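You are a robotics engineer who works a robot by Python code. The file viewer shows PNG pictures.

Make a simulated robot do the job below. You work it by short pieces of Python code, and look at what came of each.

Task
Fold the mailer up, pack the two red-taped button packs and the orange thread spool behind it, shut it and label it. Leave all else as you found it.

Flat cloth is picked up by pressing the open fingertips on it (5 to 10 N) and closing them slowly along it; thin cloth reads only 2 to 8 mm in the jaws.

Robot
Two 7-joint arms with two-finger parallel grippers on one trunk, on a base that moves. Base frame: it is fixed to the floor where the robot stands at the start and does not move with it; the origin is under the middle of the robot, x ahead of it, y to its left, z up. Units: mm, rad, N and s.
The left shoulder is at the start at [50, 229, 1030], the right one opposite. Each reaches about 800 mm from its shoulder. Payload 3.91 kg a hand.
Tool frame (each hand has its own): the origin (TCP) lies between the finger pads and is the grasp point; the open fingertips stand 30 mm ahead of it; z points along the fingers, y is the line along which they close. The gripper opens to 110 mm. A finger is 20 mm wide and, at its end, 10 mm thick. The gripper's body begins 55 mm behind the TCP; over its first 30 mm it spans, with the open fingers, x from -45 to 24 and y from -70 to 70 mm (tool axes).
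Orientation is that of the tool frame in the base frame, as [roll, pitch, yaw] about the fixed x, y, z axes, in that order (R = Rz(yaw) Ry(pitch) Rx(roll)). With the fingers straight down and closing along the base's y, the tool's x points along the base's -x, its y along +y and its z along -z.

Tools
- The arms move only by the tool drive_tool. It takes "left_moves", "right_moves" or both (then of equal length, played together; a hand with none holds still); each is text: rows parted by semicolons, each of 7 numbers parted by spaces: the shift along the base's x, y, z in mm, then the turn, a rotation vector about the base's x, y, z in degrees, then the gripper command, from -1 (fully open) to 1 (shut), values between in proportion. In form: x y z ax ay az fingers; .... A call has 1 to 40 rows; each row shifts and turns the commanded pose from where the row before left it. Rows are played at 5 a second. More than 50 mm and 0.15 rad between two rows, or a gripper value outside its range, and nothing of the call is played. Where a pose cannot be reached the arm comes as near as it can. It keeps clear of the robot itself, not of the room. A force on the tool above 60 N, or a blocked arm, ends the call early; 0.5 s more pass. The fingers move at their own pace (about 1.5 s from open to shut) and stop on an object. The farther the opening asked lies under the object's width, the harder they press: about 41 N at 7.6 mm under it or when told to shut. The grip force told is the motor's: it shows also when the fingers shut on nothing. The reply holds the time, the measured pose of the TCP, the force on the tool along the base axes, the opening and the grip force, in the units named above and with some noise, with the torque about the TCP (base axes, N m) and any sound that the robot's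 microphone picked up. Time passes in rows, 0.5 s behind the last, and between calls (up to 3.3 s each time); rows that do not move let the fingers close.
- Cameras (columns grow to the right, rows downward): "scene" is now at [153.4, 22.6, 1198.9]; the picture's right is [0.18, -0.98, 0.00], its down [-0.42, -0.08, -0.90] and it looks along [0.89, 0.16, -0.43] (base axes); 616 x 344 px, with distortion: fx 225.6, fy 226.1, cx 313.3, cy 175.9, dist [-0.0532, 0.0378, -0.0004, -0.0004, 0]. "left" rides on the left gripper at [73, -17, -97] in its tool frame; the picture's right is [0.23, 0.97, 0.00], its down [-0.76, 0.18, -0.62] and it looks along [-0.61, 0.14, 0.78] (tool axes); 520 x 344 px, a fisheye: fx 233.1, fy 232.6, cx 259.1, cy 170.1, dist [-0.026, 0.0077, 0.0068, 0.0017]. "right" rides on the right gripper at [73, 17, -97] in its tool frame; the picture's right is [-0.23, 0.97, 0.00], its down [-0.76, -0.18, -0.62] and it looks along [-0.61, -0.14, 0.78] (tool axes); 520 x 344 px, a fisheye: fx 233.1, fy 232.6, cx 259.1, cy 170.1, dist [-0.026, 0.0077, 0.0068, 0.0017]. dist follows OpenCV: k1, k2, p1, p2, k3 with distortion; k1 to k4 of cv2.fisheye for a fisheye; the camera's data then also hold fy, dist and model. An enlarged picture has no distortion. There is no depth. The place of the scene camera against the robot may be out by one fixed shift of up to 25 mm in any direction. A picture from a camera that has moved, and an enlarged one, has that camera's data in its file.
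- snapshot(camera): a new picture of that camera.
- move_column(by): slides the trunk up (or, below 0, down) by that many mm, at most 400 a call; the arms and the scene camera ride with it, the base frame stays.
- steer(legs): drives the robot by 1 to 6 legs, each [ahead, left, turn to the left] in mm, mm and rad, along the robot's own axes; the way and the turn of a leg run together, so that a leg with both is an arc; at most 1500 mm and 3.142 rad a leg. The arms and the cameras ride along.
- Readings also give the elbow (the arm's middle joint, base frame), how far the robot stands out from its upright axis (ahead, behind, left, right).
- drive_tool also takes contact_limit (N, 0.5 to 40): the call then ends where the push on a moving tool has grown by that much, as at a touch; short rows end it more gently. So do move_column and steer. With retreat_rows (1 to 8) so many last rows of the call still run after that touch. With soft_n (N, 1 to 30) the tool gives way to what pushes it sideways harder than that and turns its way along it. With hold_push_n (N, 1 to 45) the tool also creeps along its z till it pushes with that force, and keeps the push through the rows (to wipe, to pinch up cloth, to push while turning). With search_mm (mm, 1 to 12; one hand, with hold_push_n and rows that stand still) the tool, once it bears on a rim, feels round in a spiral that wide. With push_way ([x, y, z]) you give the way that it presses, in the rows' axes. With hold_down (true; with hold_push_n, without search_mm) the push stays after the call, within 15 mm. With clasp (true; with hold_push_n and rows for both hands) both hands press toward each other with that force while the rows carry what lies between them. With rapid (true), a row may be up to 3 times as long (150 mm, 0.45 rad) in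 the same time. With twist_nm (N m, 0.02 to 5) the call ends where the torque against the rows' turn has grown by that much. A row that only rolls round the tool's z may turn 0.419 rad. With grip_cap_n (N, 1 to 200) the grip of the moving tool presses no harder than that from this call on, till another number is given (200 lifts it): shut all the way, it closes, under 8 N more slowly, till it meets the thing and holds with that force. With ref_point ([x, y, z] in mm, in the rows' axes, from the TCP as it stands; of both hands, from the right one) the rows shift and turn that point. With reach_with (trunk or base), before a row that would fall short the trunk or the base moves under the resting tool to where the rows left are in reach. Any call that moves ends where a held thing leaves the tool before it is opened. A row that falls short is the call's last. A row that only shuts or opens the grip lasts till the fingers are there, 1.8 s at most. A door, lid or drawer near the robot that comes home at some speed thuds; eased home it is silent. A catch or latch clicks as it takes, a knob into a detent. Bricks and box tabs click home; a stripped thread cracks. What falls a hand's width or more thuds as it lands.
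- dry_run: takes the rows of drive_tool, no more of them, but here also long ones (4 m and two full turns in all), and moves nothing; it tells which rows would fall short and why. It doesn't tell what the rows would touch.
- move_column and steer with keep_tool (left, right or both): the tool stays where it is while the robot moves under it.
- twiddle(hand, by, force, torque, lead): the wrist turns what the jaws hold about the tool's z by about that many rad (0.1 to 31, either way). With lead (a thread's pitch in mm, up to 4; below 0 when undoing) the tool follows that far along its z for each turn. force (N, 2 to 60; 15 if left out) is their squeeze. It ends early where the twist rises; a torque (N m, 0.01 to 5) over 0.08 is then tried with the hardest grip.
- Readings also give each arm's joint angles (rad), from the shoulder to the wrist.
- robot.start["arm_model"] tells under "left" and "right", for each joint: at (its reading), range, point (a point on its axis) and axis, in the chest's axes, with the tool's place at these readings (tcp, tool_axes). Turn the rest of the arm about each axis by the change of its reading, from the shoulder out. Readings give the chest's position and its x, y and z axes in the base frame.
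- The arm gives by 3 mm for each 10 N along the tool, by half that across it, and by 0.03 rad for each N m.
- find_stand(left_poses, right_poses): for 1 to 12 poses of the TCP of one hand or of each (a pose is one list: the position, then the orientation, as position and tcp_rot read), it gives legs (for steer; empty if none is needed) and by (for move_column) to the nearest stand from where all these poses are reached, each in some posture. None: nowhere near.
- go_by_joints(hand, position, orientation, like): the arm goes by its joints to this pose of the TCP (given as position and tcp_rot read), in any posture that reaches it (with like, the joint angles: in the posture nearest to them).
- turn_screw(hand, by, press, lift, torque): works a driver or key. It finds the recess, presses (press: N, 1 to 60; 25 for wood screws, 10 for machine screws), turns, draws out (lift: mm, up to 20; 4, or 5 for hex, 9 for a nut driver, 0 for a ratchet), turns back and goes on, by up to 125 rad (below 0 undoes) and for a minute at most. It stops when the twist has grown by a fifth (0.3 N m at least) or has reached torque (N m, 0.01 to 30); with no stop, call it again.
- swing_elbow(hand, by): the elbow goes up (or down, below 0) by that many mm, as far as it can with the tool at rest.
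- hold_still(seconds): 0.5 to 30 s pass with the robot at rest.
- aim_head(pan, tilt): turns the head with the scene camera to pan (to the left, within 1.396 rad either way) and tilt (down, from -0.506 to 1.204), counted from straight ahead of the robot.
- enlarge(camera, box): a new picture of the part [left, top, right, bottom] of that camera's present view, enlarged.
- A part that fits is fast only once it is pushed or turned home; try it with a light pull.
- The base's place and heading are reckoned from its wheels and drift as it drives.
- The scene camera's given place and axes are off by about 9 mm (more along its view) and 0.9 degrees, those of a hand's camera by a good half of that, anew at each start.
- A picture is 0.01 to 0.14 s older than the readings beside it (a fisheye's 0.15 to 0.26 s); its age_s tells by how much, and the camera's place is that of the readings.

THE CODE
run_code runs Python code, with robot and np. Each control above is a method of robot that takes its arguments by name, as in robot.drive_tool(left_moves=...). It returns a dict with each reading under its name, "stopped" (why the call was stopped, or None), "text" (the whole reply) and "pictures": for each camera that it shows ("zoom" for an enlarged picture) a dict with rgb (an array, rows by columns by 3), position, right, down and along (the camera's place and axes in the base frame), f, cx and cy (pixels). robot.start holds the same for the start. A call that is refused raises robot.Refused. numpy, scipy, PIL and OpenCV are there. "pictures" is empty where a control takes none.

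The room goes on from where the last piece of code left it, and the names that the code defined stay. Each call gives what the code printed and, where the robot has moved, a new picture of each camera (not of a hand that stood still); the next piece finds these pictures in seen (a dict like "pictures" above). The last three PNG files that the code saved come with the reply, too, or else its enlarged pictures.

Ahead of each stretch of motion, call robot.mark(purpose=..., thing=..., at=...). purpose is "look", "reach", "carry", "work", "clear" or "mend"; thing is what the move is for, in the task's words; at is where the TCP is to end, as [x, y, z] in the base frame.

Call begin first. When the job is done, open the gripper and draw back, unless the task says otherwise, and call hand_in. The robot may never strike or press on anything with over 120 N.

Request:
begin()

```text
The code runs in /workdir/runs/start0.
time_s: 0.0
left_position: [367.5, 326.4, 995.1]
left_tcp_rot: [3.141, 0.0, 3.141]
left_ft_force: [0.4, 0.0, -0.2]
left_ft_torque: [0.02, 0.01, -0.04]
left_finger_gap: 110.0
left_gripper_force: 0.0
left_joint angles: [-0.29, 2.11, 0.538, 1.986, 2.119, -1.532, 0.63]
left_elbow: [114.8, 488.9, 1188.1]
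right_position: [343.8, -80.8, 1011.0]
right_tcp_rot: [3.141, 0.001, 3.141]
right_ft_force: [-0.3, -0.5, 1.0]
right_ft_torque: [0.02, 0.03, -0.02]
right_finger_gap: 110.0
right_gripper_force: 0.0
right_joint angles: [1.689, 0.468, -1.105, 1.972, -1.248, 1.997, -1.541]
right_elbow: [333.6, -351.8, 1071.9]
trunk travel left (down, up): [-250.0, 253.0]
robot x, y, heading: [0.2, -3.4, 0.0]
stands out: [415.0, 295.0, 564.0, 420.0]
chest position: [-1.0, -1.3, 1030.0]
chest axes: [[1.0, 0.0, 0.0], [0.0, 1.0, 0.0], [0.0, 0.0, 1.0]]
head pan, tilt: [0.18, 0.445]
at 0 s; pictures: scene, right, left
```

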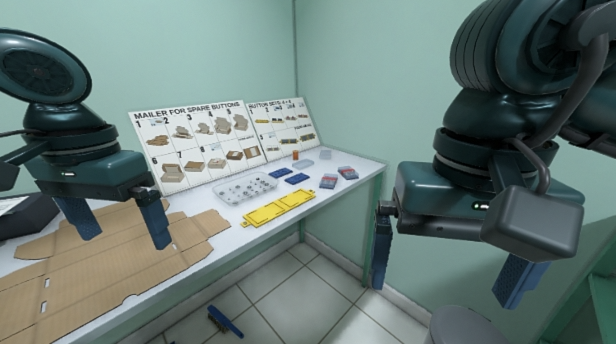

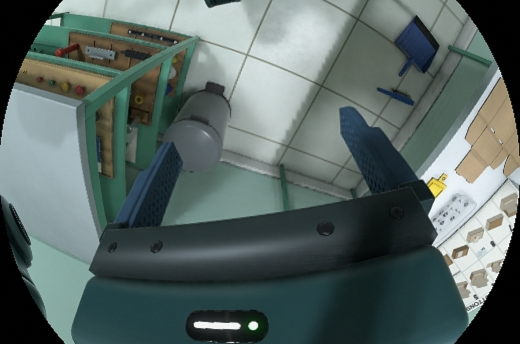

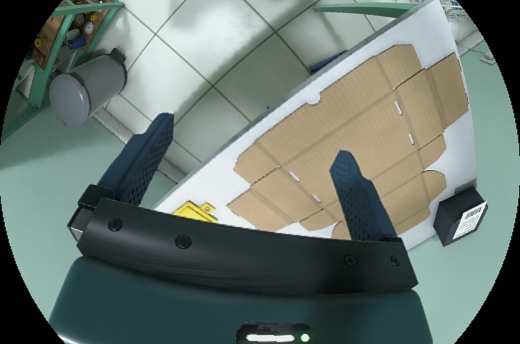

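```python
print(robot.start.keys())
for k,v in robot.start.items():
    if k not in('pictures','text'): print(k,v)
for k,p in robot.start['pictures'].items():
    print(k,{a:(b if a!='rgb' else b.shape) for a,b in p.items()})
r=robot.enlarge(camera='scene',box=[120,90,280,200])
print(r['text'])
r=robot.enlarge(camera='scene',box=[230,85,390,200])
r=robot.enlarge(camera='scene',box=[0,150,260,344])
```

```text
dict_keys(['stopped', 'text', 'time_s', 'left_position', 'left_tcp_rot', 'left_ft_force', 'left_ft_torque', 'left_finger_gap', 'left_gripper_force', 'left_joint angles', 'left_elbow', 'right_position', 'right_tcp_rot', 'right_ft_force', 'right_ft_torque', 'right_finger_gap', 'right_gripper_force', 'right_joint angles', 'right_elbow', 'trunk travel left (down, up)', 'robot x, y, heading', 'stands out', 'chest position', 'chest axes', 'head pan, tilt', 'pictures', 'arm_model'])
stopped None
time_s 0.0
left_position [367.5, 326.4, 995.1]
left_tcp_rot [3.141, 0.0, 3.141]
left_ft_force [0.4, 0.0, -0.2]
left_ft_torque [0.02, 0.01, -0.04]
left_finger_gap 110.0
left_gripper_force 0.0
left_joint angles [-0.29, 2.11, 0.538, 1.986, 2.119, -1.532, 0.63]
left_elbow [114.8, 488.9, 1188.1]
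right_position [343.8, -80.8, 1011.0]
right_tcp_rot [3.141, 0.001, 3.141]
right_ft_force [-0.3, -0.5, 1.0]
right_ft_torque [0.02, 0.03, -0.02]
right_finger_gap 110.0
right_gripper_force 0.0
right_joint angles [1.689, 0.468, -1.105, 1.972, -1.248, 1.997, -1.541]
right_elbow [333.6, -351.8, 1071.9]
trunk travel left (down, up) [-250.0, 253.0]
robot x, y, heading [0.2, -3.4, 0.0]
stands out [415.0, 295.0, 564.0, 420.0]
chest position [-1.0, -1.3, 1030.0]
chest axes [[1.0, 0.0, 0.0], [0.0, 1.0, 0.0], [0.0, 0.0, 1.0]]
head pan, tilt [0.18, 0.445]
arm_model {'left': {'at': [-0.29007, 2.11028, 0.53809, 1.98653, 2.11918, -1.53257, 0.62937], 'range': [[-1.15192, 2.96706], [-0.40143, 2.56563], [-2.56563, 2.56563], [0.03491, 2.51327], [-2.86234, 2.86234], [-2.00713, 2.00713], [-3.00197, 3.00197]], 'point': [[50.0, 164.6, 0.0], [50.0, 229.0, 0.0], [63.7, 308.8, 45.8], [114.5, 489.7, 156.1], [202.5, 446.9, 162.9], [367.4, 327.1, 155.1], [367.4, 327.1, 100.1]], 'axis': [[0.0, -1.0, 0.0], [0.9582, 0.0, -0.286], [-0.1469, -0.858, -0.4922], [0.2804, 0.4411, -0.8525], [-0.8085, 0.5873, 0.0379], [-0.5877, -0.8091, -0.0004], [-0.0004, -0.0002, 1.0]], 'slides': [False, False, False, False, False, False, False], 'tcp': [367.5, 327.1, -34.9], 'tool_axes': [[-1.0, -0.0012, -0.0004], [-0.0012, 1.0, 0.0002], [0.0004, 0.0002, -1.0]]}, 'right': {'at': [1.68878, 0.46757, -1.10497, 1.97187, -1.24791, 1.99596, -1.54182], 'range': [[-1.15192, 2.96706], [-0.40143, 2.56563], [-2.56563, 2.56563], [0.03491, 2.51327], [-2.86234, 2.86234], [-2.00713, 2.00713], [-3.00197, 3.00197]], 'point': [[50.0, -164.6, 0.0], [50.0, -229.0, 0.0], [132.4, -270.9, 9.8], [331.7, -352.8, 42.4], [348.2, -267.5, 87.9], [342.8, -81.8, 172.2], [342.8, -81.7, 117.2]], 'axis': [[0.0, -1.0, 0.0], [0.1177, 0.0, -0.993], [0.8864, -0.4508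, 0.1051], [-0.3062, -0.4009, 0.8634], [-0.0266, 0.9102, 0.4132], [-0.9996, -0.029, -0.0005], [0.0005, 0.0009, -1.0]], 'slides': [False, False, False, False, False, False, False], 'tcp': [342.9, -81.6, -17.8], 'tool_axes': [[-1.0, 0.0, -0.0005], [0.0, 1.0, 0.0009], [0.0005, 0.0009, -1.0]]}}
scene {'position': array([ 153.4,   22.6, 1198.9]), 'right': array([ 0.1788, -0.9839,  0.    ]), 'down': array([-0.4229, -0.0769, -0.9029]), 'along': array([ 0.8884,  0.1614, -0.4298]), 'f': 225.6, 'cx': 313.3, 'cy': 175.9, 'fy': 226.1, 'dist': array([-0.0532,  0.0378, -0.0004, -0.0004,  0.    ]), 'model': 'radial', 'age_s': 0.021, 'rgb': (344, 616, 3)}
right {'position': array([ 271.3,  -65.3, 1108.2]), 'right': array([0.228 , 0.9736, 0.002 ]), 'down': array([ 0.7614, -0.1796,  0.6229]), 'along': array([ 0.6068, -0.1405, -0.7823]), 'f': 233.1, 'cx': 259.1, 'cy': 170.1, 'fy': 232.6, 'dist': array([-0.026 ,  0.0077,  0.0068,  0.0017]), 'model': 'fisheye', 'age_s': 0.19, 'rgb': (344, 520, 3)}
left {'position': array([ 292.7,  309.7, 1091.1]), 'right': array([-2.284e-01,  9.736e-01,  7.000e-04]), 'down': array([0.7616, 0.1782, 0.6231]), 'along': array([ 0.6065,  0.1429, -0.7822]), 'f': 233.1, 'cx': 259.1, 'cy': 170.1, 'fy': 232.6, 'dist': array([-0.026 ,  0.0077,  0.0068,  0.0017]), 'model': 'fisheye', 'age_s': 0.246, 'rgb': (344, 520, 3)}
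3.10 times; it has an f, cx and cy of its own
at 0 s; pictures: 002_zoom.png, 003_zoom.png, 004_zoom.png
```

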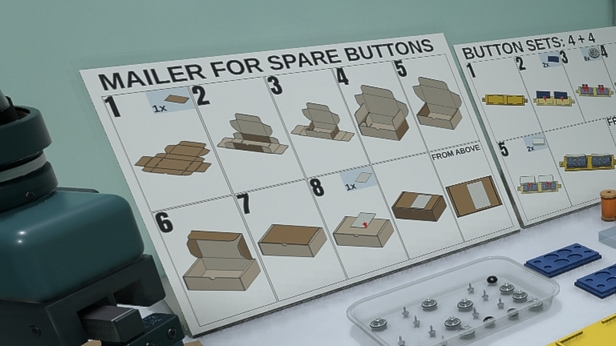

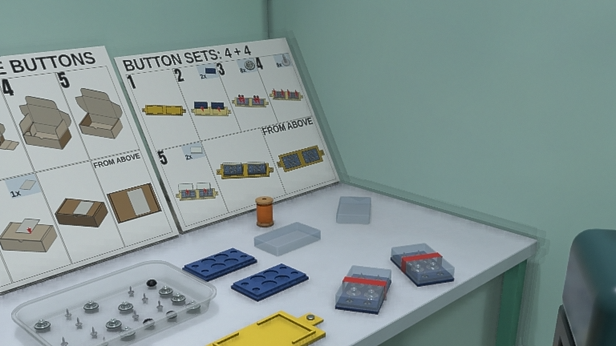

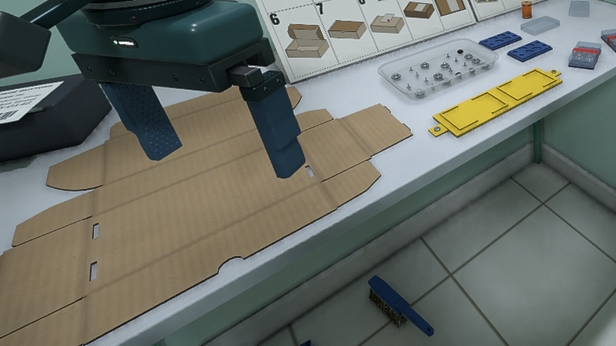

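```python
from PIL import Image
import cv2
def zoom(cam,box,name=None,scale=1):
    r=robot.enlarge(camera=cam,box=box)
    p=r['pictures']['zoom']
    if name:
        im=Image.fromarray(p['rgb'])
        if scale!=1: im=im.resize((int(im.width*scale),int(im.height*scale)),Image.LANCZOS)
        im.save(name)
    return p
zoom('scene',[135,110,215,155],'a.png',2)
zoom('scene',[185,103,265,148],'b.png',2)
zoom('scene',[150,145,270,200],'c.png',2)
```

```text
at 0 s; pictures: a.png, b.png, c.png
```

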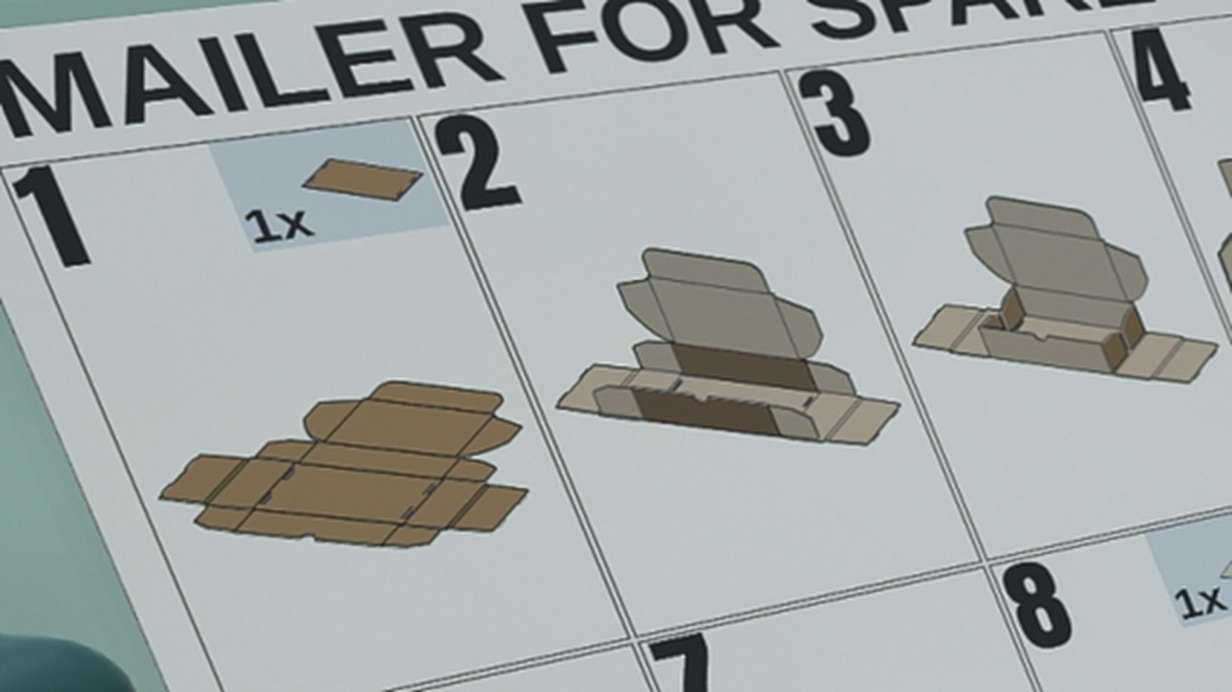

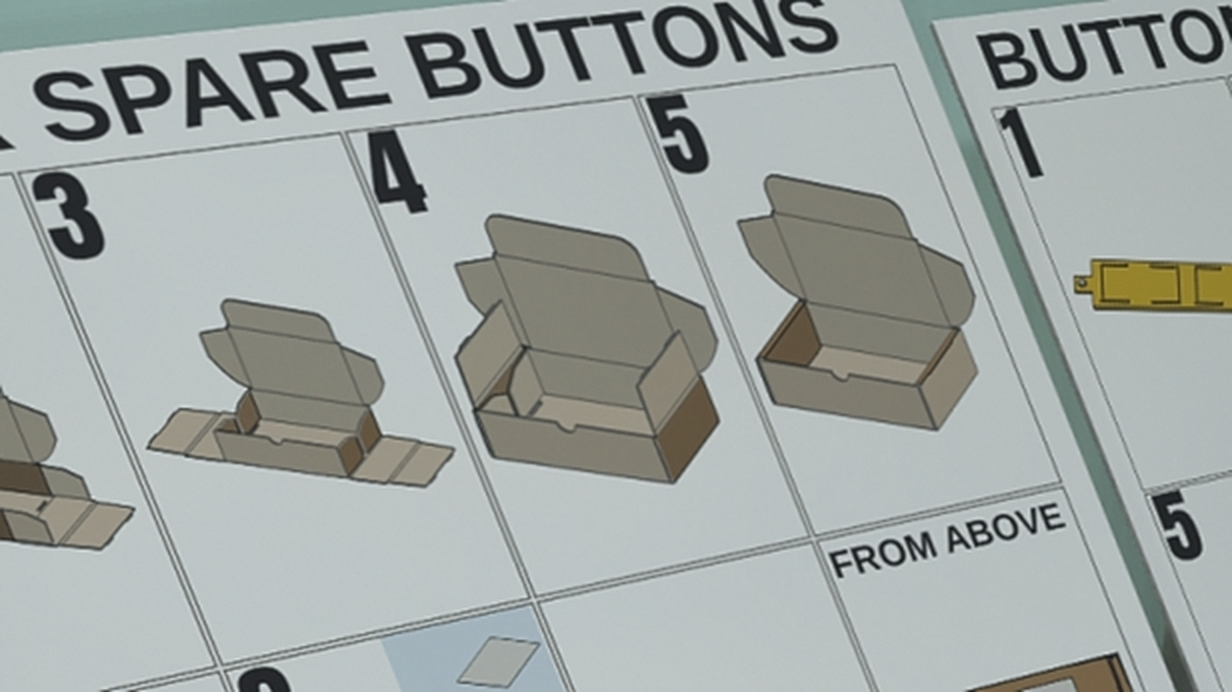

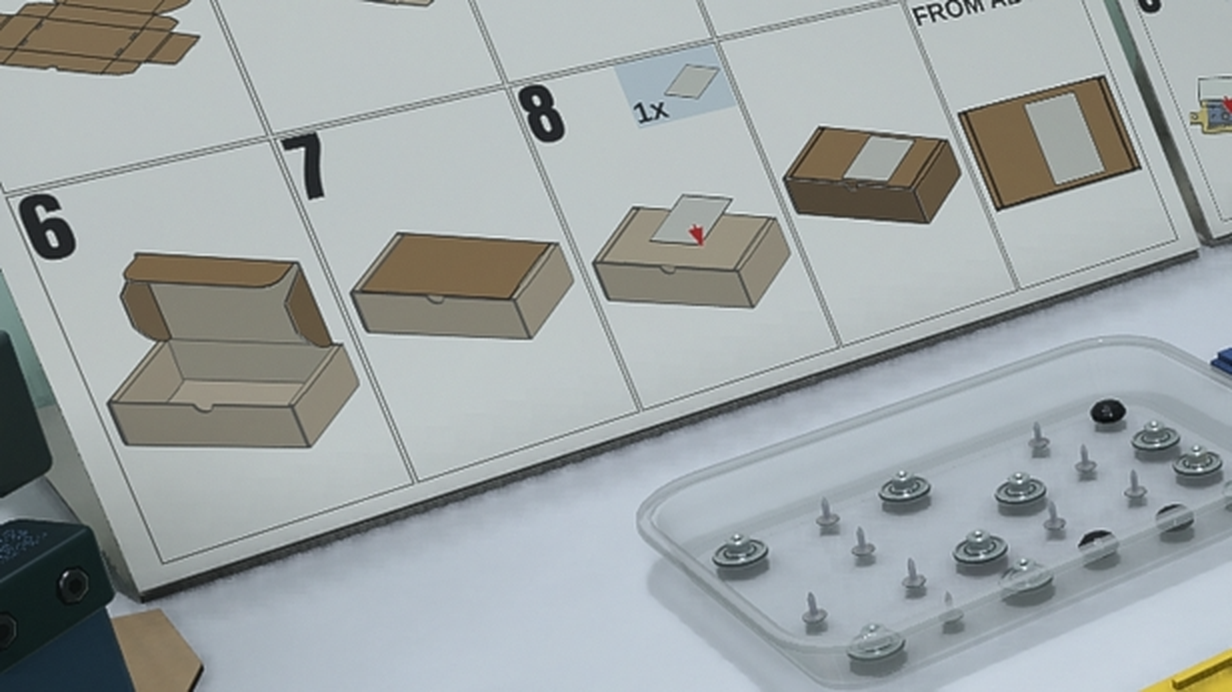

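```python
import pickle, json
def ray(p,u,v):
    f=p['f']; fy=p.get('fy',f)
    K=np.array([[f,0,p['cx']],[0,fy,p['cy']],[0,0,1.]])
    pt=np.array([[[u,v]]],float)
    m=p.get('model',None); d=p.get('dist',None)
    if d is None or len(d)==0:
        x,y=(u-p['cx'])/f,(v-p['cy'])/fy
    elif m=='fisheye':
        xd,yd=(u-p['cx'])/f,(v-p['cy'])/fy
        td=np.hypot(xd,yd); t=td
        for _ in range(30):
            g=t*(1+d[0]*t**2+d[1]*t**4+d[2]*t**6+d[3]*t**8)-td
            dg=1+3*d[0]*t**2+5*d[1]*t**4+7*d[2]*t**6+9*d[3]*t**8
            t-=g/dg
        s=np.sin(t)/max(td,1e-9)
        w=xd*s*np.array(p['right'])+yd*s*np.array(p['down'])+np.cos(t)*np.array(p['along'])
        return w/np.linalg.norm(w)
    else:
        x,y=cv2.undistortPointsIter(pt,K,np.array(d,float),None,None,(3,100,1e-9))[0,0]
    w=x*np.array(p['right'])+y*np.array(p['down'])+np.array(p['along'])
    return w/np.linalg.norm(w)
def onz(p,u,v,z):
    w=ray(p,u,v); o=np.array(p['position'],float)
    return o+w*(z-o[2])/w[2]
def proj(p,P):
    P=np.atleast_2d(np.array(P,float))-np.array(p['position'])
    X=P@np.array(p['right']);Y=P@np.array(p['down']);Z=P@np.array(p['along'])
    f=p['f']; fy=p.get('fy',f); m=p.get('model',None); d=p.get('dist',None)
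    if d is None or len(d)==0:
        x,y=X/Z,Y/Z
    elif m=='fisheye':
        r=np.hypot(X,Y); t=np.arctan2(r,Z)
        td=t*(1+d[0]*t**2+d[1]*t**4+d[2]*t**6+d[3]*t**8)
        x,y=X/np.maximum(r,1e-9)*td,Y/np.maximum(r,1e-9)*td
    else:
        a,b=X/Z,Y/Z; r2=a*a+b*b
        k=1+d[0]*r2+d[1]*r2**2+d[4]*r2**3
        x=a*k+2*d[2]*a*b+d[3]*(r2+2*a*a); y=b*k+d[2]*(r2+2*b*b)+2*d[3]*a*b
    return np.stack([p['cx']+f*x,p['cy']+fy*y],1)
def tri(obs):
    A=np.zeros((3,3));b=np.zeros(3)
    for p,u,v in obs:
        w=ray(p,u,v);M=np.eye(3)-np.outer(w,w);A+=M;b+=M@np.array(p['position'])
    X=np.linalg.solve(A,b)
    res=[np.linalg.norm((np.eye(3)-np.outer(ray(p,u,v),ray(p,u,v)))@(X-p['position'])) for p,u,v in obs]
    return X,res
def save(p,name,scale=2):
    im=Image.fromarray(p['rgb'] if isinstance(p,dict) else p)
    im.resize((int(im.width*scale),int(im.height*scale)),Image.LANCZOS).save(name)
S0=robot.start['pictures']
zl0=zoom('left',[215,20,500,260],'a.png',2)
print({a:b for a,b in zl0.items() if a!='rgb'}, zl0['rgb'].shape)
zs0=zoom('scene',[0,150,260,344],'b.png',2)
print({a:b for a,b in zs0.items() if a!='rgb'}, zs0['rgb'].shape)
```

```text
{'position': array([ 292.7,  309.7, 1091.1]), 'right': array([-2.284e-01,  9.736e-01,  7.000e-04]), 'down': array([0.7616, 0.1782, 0.6231]), 'along': array([ 0.6065,  0.1429, -0.7822]), 'f': 182.7, 'cx': 128.0, 'cy': 391.7, 'age_s': 0.246} (520, 520, 3)
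{'position': array([ 153.4,   22.6, 1198.9]), 'right': array([ 0.1788, -0.9839,  0.    ]), 'down': array([-0.4229, -0.0769, -0.9029]), 'along': array([ 0.8884,  0.1614, -0.4298]), 'f': 396.1, 'cx': 558.0, 'cy': 45.9, 'age_s': 0.021} (346, 616, 3)
at 0 s; pictures: a.png, b.png
```

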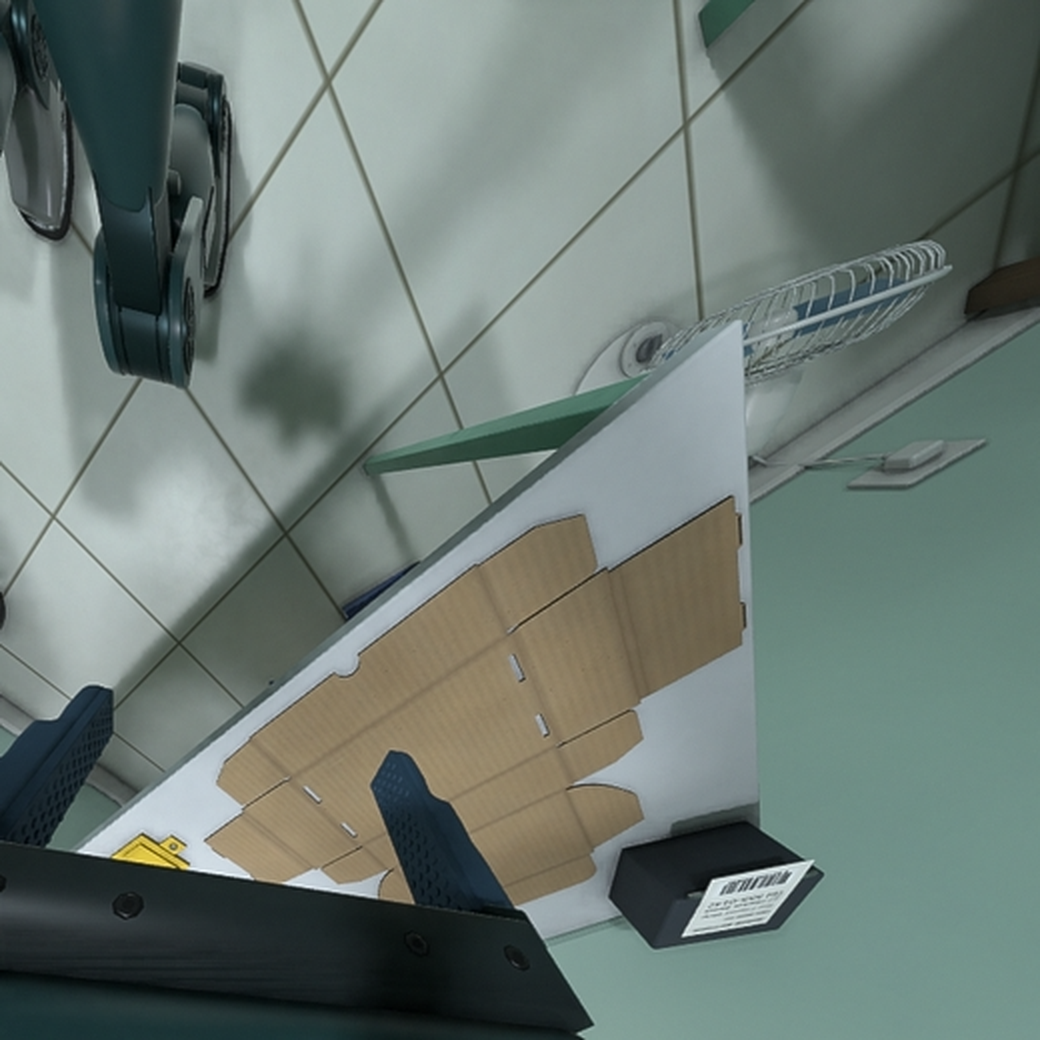

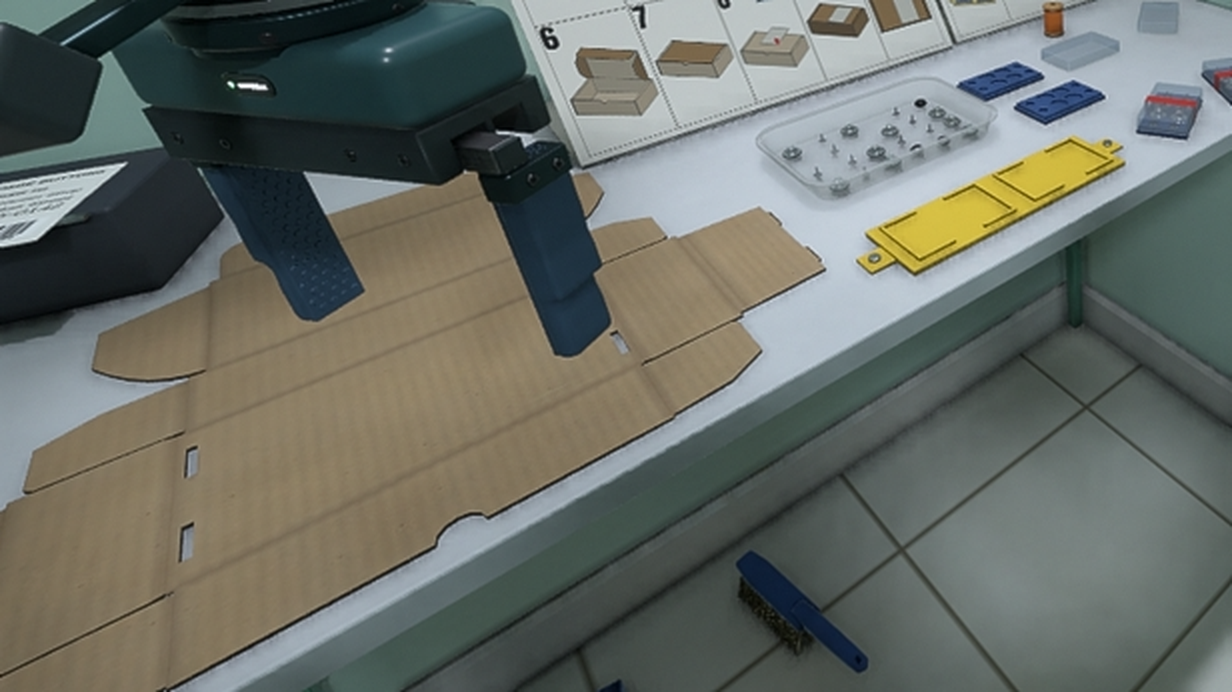

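```python
pairs={'notchR':((335,673),(488,518)),'notchL':((358,655),(436,547)),'slotLf':((516,668),(187,542)),'slotLb':((542,725),(192,462)),'slotRf':((312,795),(619,342)),'screw':((173,847),(875,260)),
'cornerFL':((509,632),(172,594)),'cornerBL':((558,746),(184,433)),'cornerFR':((289,778),(643,364))}
for k,(a,b) in pairs.items():
    X,res=tri([(zl0,a[0]/2,a[1]/2),(zs0,b[0]/2,b[1]/2)])
    print(k,X.round(1),np.round(res,1))
```

```text
notchR [377.  395.7 818.5] [7.6 7.6]
notchL [360.2 408.8 816.3] [8.3 8.3]
slotLf [341.6 537.  812.7] [10.4 10.4]
slotLb [378.2 586.3 818.1] [10.6 10.6]
slotRf [487.6 409.7 834.1] [4.7 4.7]
screw [603.9 291.1 824.3] [1.2 1.2]
cornerFL [320.5 518.4 807. ] [9.9 9.9]
cornerBL [392.5 613.3 819.4] [10.6 10.6]
cornerFR [477.2 385.2 829.2] [4.6 4.6]
at 0 s; pictures: none, as the robot has not moved
```

```python
z1=zoom('scene',[150,195,250,255],'a.png',2)
z2=zoom('scene',[0,180,100,265],'b.png',2)
z3=zoom('left',[425,175,505,255],'c.png',2)
```

```text
at 0 s; pictures: a.png, b.png, c.png
```

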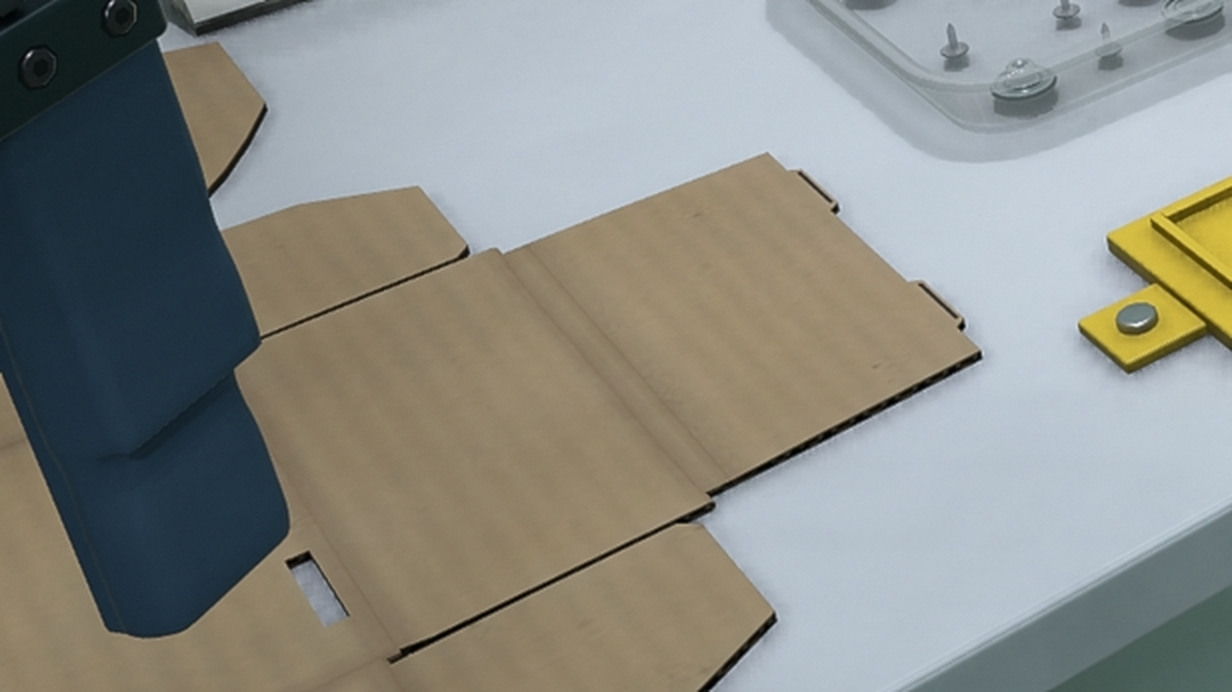

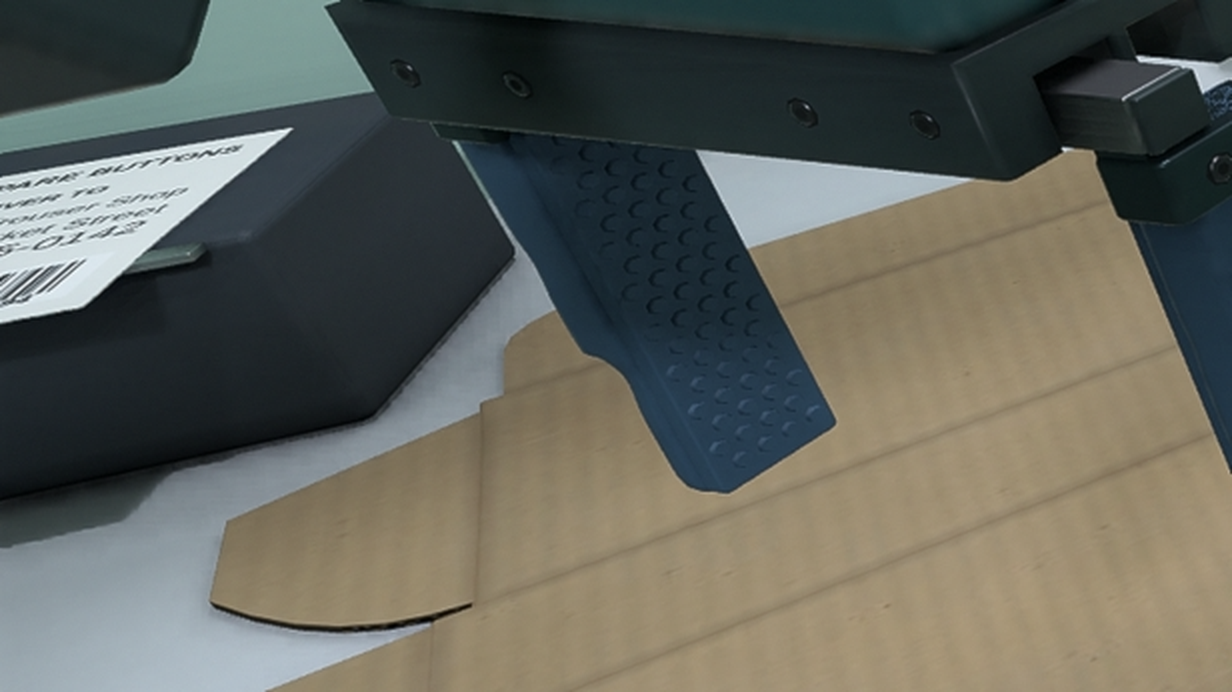

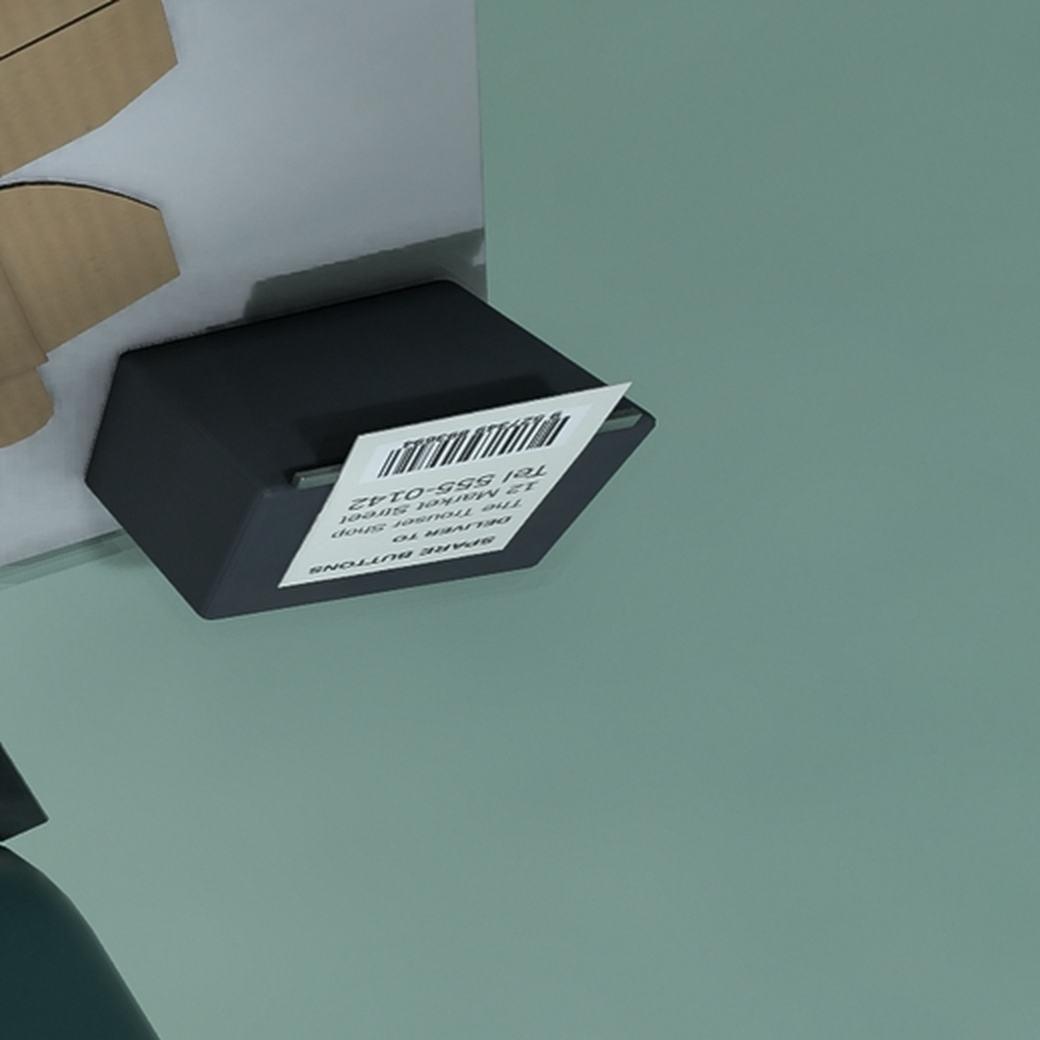

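```python
for z in (800,820,840):
    a=onz(zl0,740/2,320/2,z); b=onz(zl0,160/2,778/2,z); c=onz(zl0,758/2,810/2,z)
    d=b-a
    print(z,'L',a.round(),b.round(),c.round(),np.degrees(np.arctan2(d[1],d[0])).round(1), np.degrees(np.arctan2((c-a)[1],(c-a)[0])).round(1))
    ps=S0['scene']
    a=onz(zs0,225/2,680/2,z); b=onz(ps,387,165,z); c=onz(ps,320,146,z); d=b-a
    print(z,'S',a.round(),b.round(),c.round(),np.degrees(np.arctan2(d[1],d[0])).round(1))
    for n,(u,v) in dict(pack1=(328,183),pack2=(348,175),spool=(296,161)).items(): print(n,onz(ps,u,v,z).round())
# fingertips
def tool_R(rot):
    from scipy.spatial.transform import Rotation as Rr
    return Rr.from_euler('xyz',rot).as_matrix()
for h in('left','right'):
    P=np.array(robot.start[h+'_position']);R=tool_R(robot.start[h+'_tcp_rot'])
    pts=[P+R@np.array([x,y,30]) for y in(-55,55) for x in (-10,10)]
    print(h,proj(S0['scene'],pts).round(1),proj(z2,pts).round(1)*2,proj(z1,pts).round(1)*2)
z4=zoom('scene',[360,220,560,330],'a.png',2)
```

```text
800 L [170. 533. 800.] [534. 267. 800.] [430. 900. 800.] -36.2 54.7
800 S [289. 462. 800.] [1153. -141.  800.] [1374.  206.  800.] -34.9
pack1 [925. 105. 800.]
pack2 [1012.   32.  800.]
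spool [1126.  283.  800.]
820 L [179. 518. 820.] [517. 270. 820.] [421. 860. 820.] -36.2 54.7
820 S [282. 440. 820.] [1103. -133.  820.] [1313.  196.  820.] -34.9
pack1 [887. 101. 820.]
pack2 [969.  32. 820.]
spool [1077.  270.  820.]
840 L [187. 502. 840.] [501. 273. 840.] [412. 819. 840.] -36.2 54.7
840 S [275. 418. 840.] [1053. -124.  840.] [1252.  187.  840.] -34.9
pack1 [848.  97. 840.]
pack2 [926.  31. 840.]
spool [1028.  257.  840.]
left [[179.5 239.5]
 [169.8 248.8]
 [119.2 230.9]
 [106.4 239.4]] [[1463.8  486.2]
 [1383.2  562.6]
 [ 968.6  417. ]
 [ 866.2  485.8]] [[ 378.   513.4]
 [ 264.8  620.8]
 [-317.4  416.2]
 [-461.   512.8]]
right [[485.6 287.8]
 [496.  305. ]
 [383.7 273.7]
 [385.4 288.2]] [[3973.   883. ]
 [4054.6 1021.6]
 [3133.   762.4]
 [3148.   882.4]] [[3899.6 1070.2]
 [4014.  1264.8]
 [2720.6  901. ]
 [2741.6 1069.4]]
at 0 s; pictures: a.png
```

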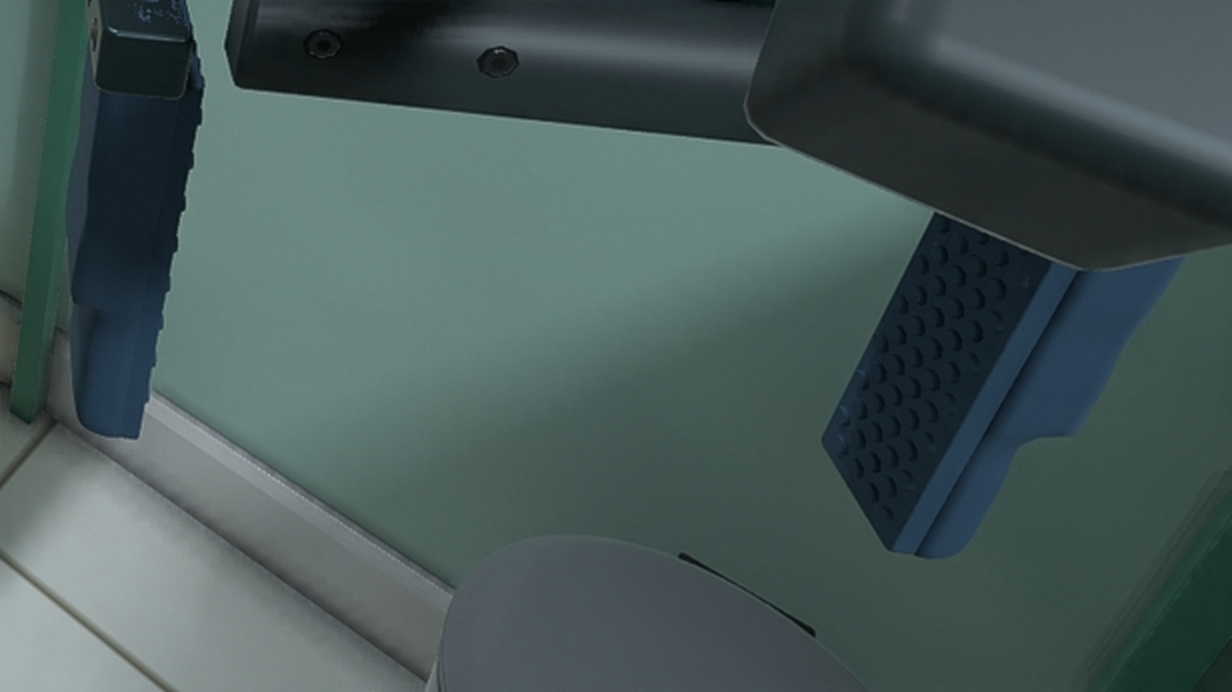

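```python
th=np.radians(54.5)
nvec=np.array([np.cos(th),np.sin(th)]);uvec=np.array([np.sin(th),-np.cos(th)])
goal=64*uvec+190*nvec
D=goal-np.array(robot.start['robot x, y, heading'][:2])
c,s=np.cos(-th/2),np.sin(-th/2)
v=np.array([[c,-s],[s,c]])@D*(th/2)/np.sin(th/2)
print(goal,v)
robot.mark(purpose='reach',thing='mailer',at=[435,500,960])
r=robot.steer(legs=[[float(v[0]),float(v[1]),float(th)]])
print(r['text'])
r=robot.aim_head(pan=0.0,tilt=0.75)
print(r['text'])
```

```text
[162.43695476 117.51695932] [207.32426915  34.49915272]
time_s: 2.9
left_position: [111.8, 606.9, 995.6]
left_tcp_rot: [-3.141, 0.0, -2.196]
left_ft_force: [-0.1, -0.8, 0.0]
left_ft_torque: [0.01, 0.02, -0.02]
left_finger_gap: 110.0
left_gripper_force: 0.0
left_joint angles: [-0.29, 2.11, 0.538, 1.986, 2.119, -1.532, 0.63]
left_elbow: [-166.2, 498.9, 1187.8]
right_position: [427.2, 348.1, 1012.6]
right_tcp_rot: [-3.14, 0.001, -2.198]
right_ft_force: [0.1, -0.1, 0.1]
right_ft_torque: [0.0, 0.03, -0.01]
right_finger_gap: 110.0
right_gripper_force: 0.0
right_joint angles: [1.689, 0.468, -1.105, 1.972, -1.248, 1.997, -1.541]
right_elbow: [641.9, 180.7, 1072.3]
trunk travel left (down, up): [-250.0, 253.0]
robot x, y, heading: [162.0, 119.0, 0.945]
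stands out: [415.0, 295.0, 564.0, 420.0]
chest position: [161.5, 117.8, 1031.2]
chest axes: [[0.5862, 0.8102, 0.0001], [-0.8102, 0.5862, 0.0002], [0.0001, -0.0002, 1.0]]
head pan, tilt: [0.18, 0.445]
time_s: 4.1
left_position: [111.7, 607.2, 995.4]
left_tcp_rot: [-3.141, 0.0, -2.196]
left_ft_force: [0.4, -0.1, 0.6]
left_ft_torque: [0.0, -0.03, 0.04]
left_finger_gap: 110.0
left_gripper_force: 0.0
left_joint angles: [-0.29, 2.11, 0.538, 1.986, 2.119, -1.532, 0.63]
left_elbow: [-166.2, 498.9, 1187.8]
right_position: [427.3, 348.5, 1012.5]
right_tcp_rot: [-3.14, 0.001, -2.198]
right_ft_force: [0.2, -0.4, 0.7]
right_ft_torque: [0.01, -0.01, 0.02]
right_finger_gap: 110.0
right_gripper_force: 0.0
right_joint angles: [1.689, 0.468, -1.105, 1.972, -1.248, 1.997, -1.541]
right_elbow: [641.9, 180.7, 1072.3]
trunk travel left (down, up): [-250.0, 253.0]
robot x, y, heading: [162.1, 119.2, 0.945]
stands out: [415.0, 295.0, 564.0, 420.0]
chest position: [161.5, 118.2, 1031.2]
chest axes: [[0.5859, 0.8104, 0.0], [-0.8104, 0.5859, 0.0], [0.0, 0.0, 1.0]]
head pan, tilt: [0.002, 0.75]
at 4 s; pictures: scene, right, left
```

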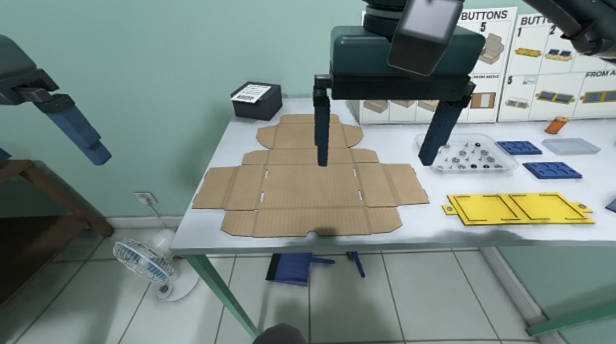

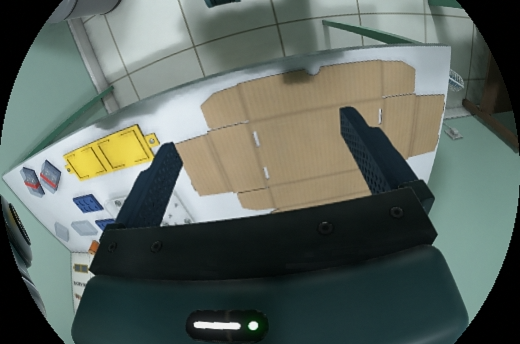

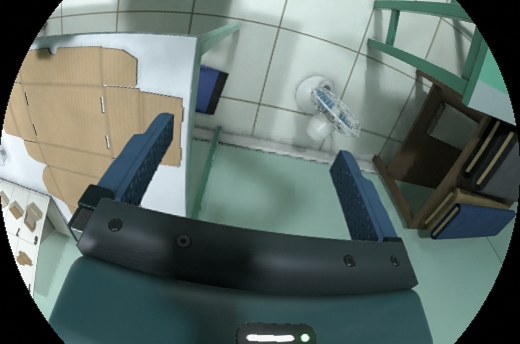

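```python
S1=dict(seen)
zs1=zoom('scene',[180,100,440,250],'a.png',2.5)
zr1=zoom('right',[170,50,450,215],'b.png',2.5)
zl1=zoom('left',[0,30,200,215],'c.png',2.5)
for z in (zs1,zr1,zl1): print({a:b for a,b in z.items() if a!='rgb'}, z['rgb'].shape)
```

```text
{'position': array([ 242.9,  232.2, 1162.4]), 'right': array([ 0.8111, -0.5849,  0.    ]), 'down': array([-0.3992, -0.5536, -0.7309]), 'along': array([ 0.4275,  0.5928, -0.6825]), 'f': 513.6, 'cx': 315.4, 'cy': 175.2, 'age_s': 0.044} (346, 616, 3)
{'position': array([ 372.7,  299.9, 1110.4]), 'right': array([-0.6571,  0.7538,  0.0021]), 'down': array([0.5911, 0.5134, 0.6222]), 'along': array([ 0.4679,  0.4101, -0.7829]), 'f': 304.5, 'cx': 137.1, 'cy': 340.6, 'age_s': 0.213} (520, 520, 3)
{'position': array([  82. ,  538.5, 1092.2]), 'right': array([-0.9224,  0.3862,  0.    ]), 'down': array([0.3021, 0.7214, 0.6231]), 'along': array([ 0.2406,  0.5748, -0.7821]), 'f': 121.3, 'cx': 259.8, 'cy': 259.8, 'age_s': 0.236} (520, 520, 3)
at 4 s; pictures: a.png, b.png, c.png
```

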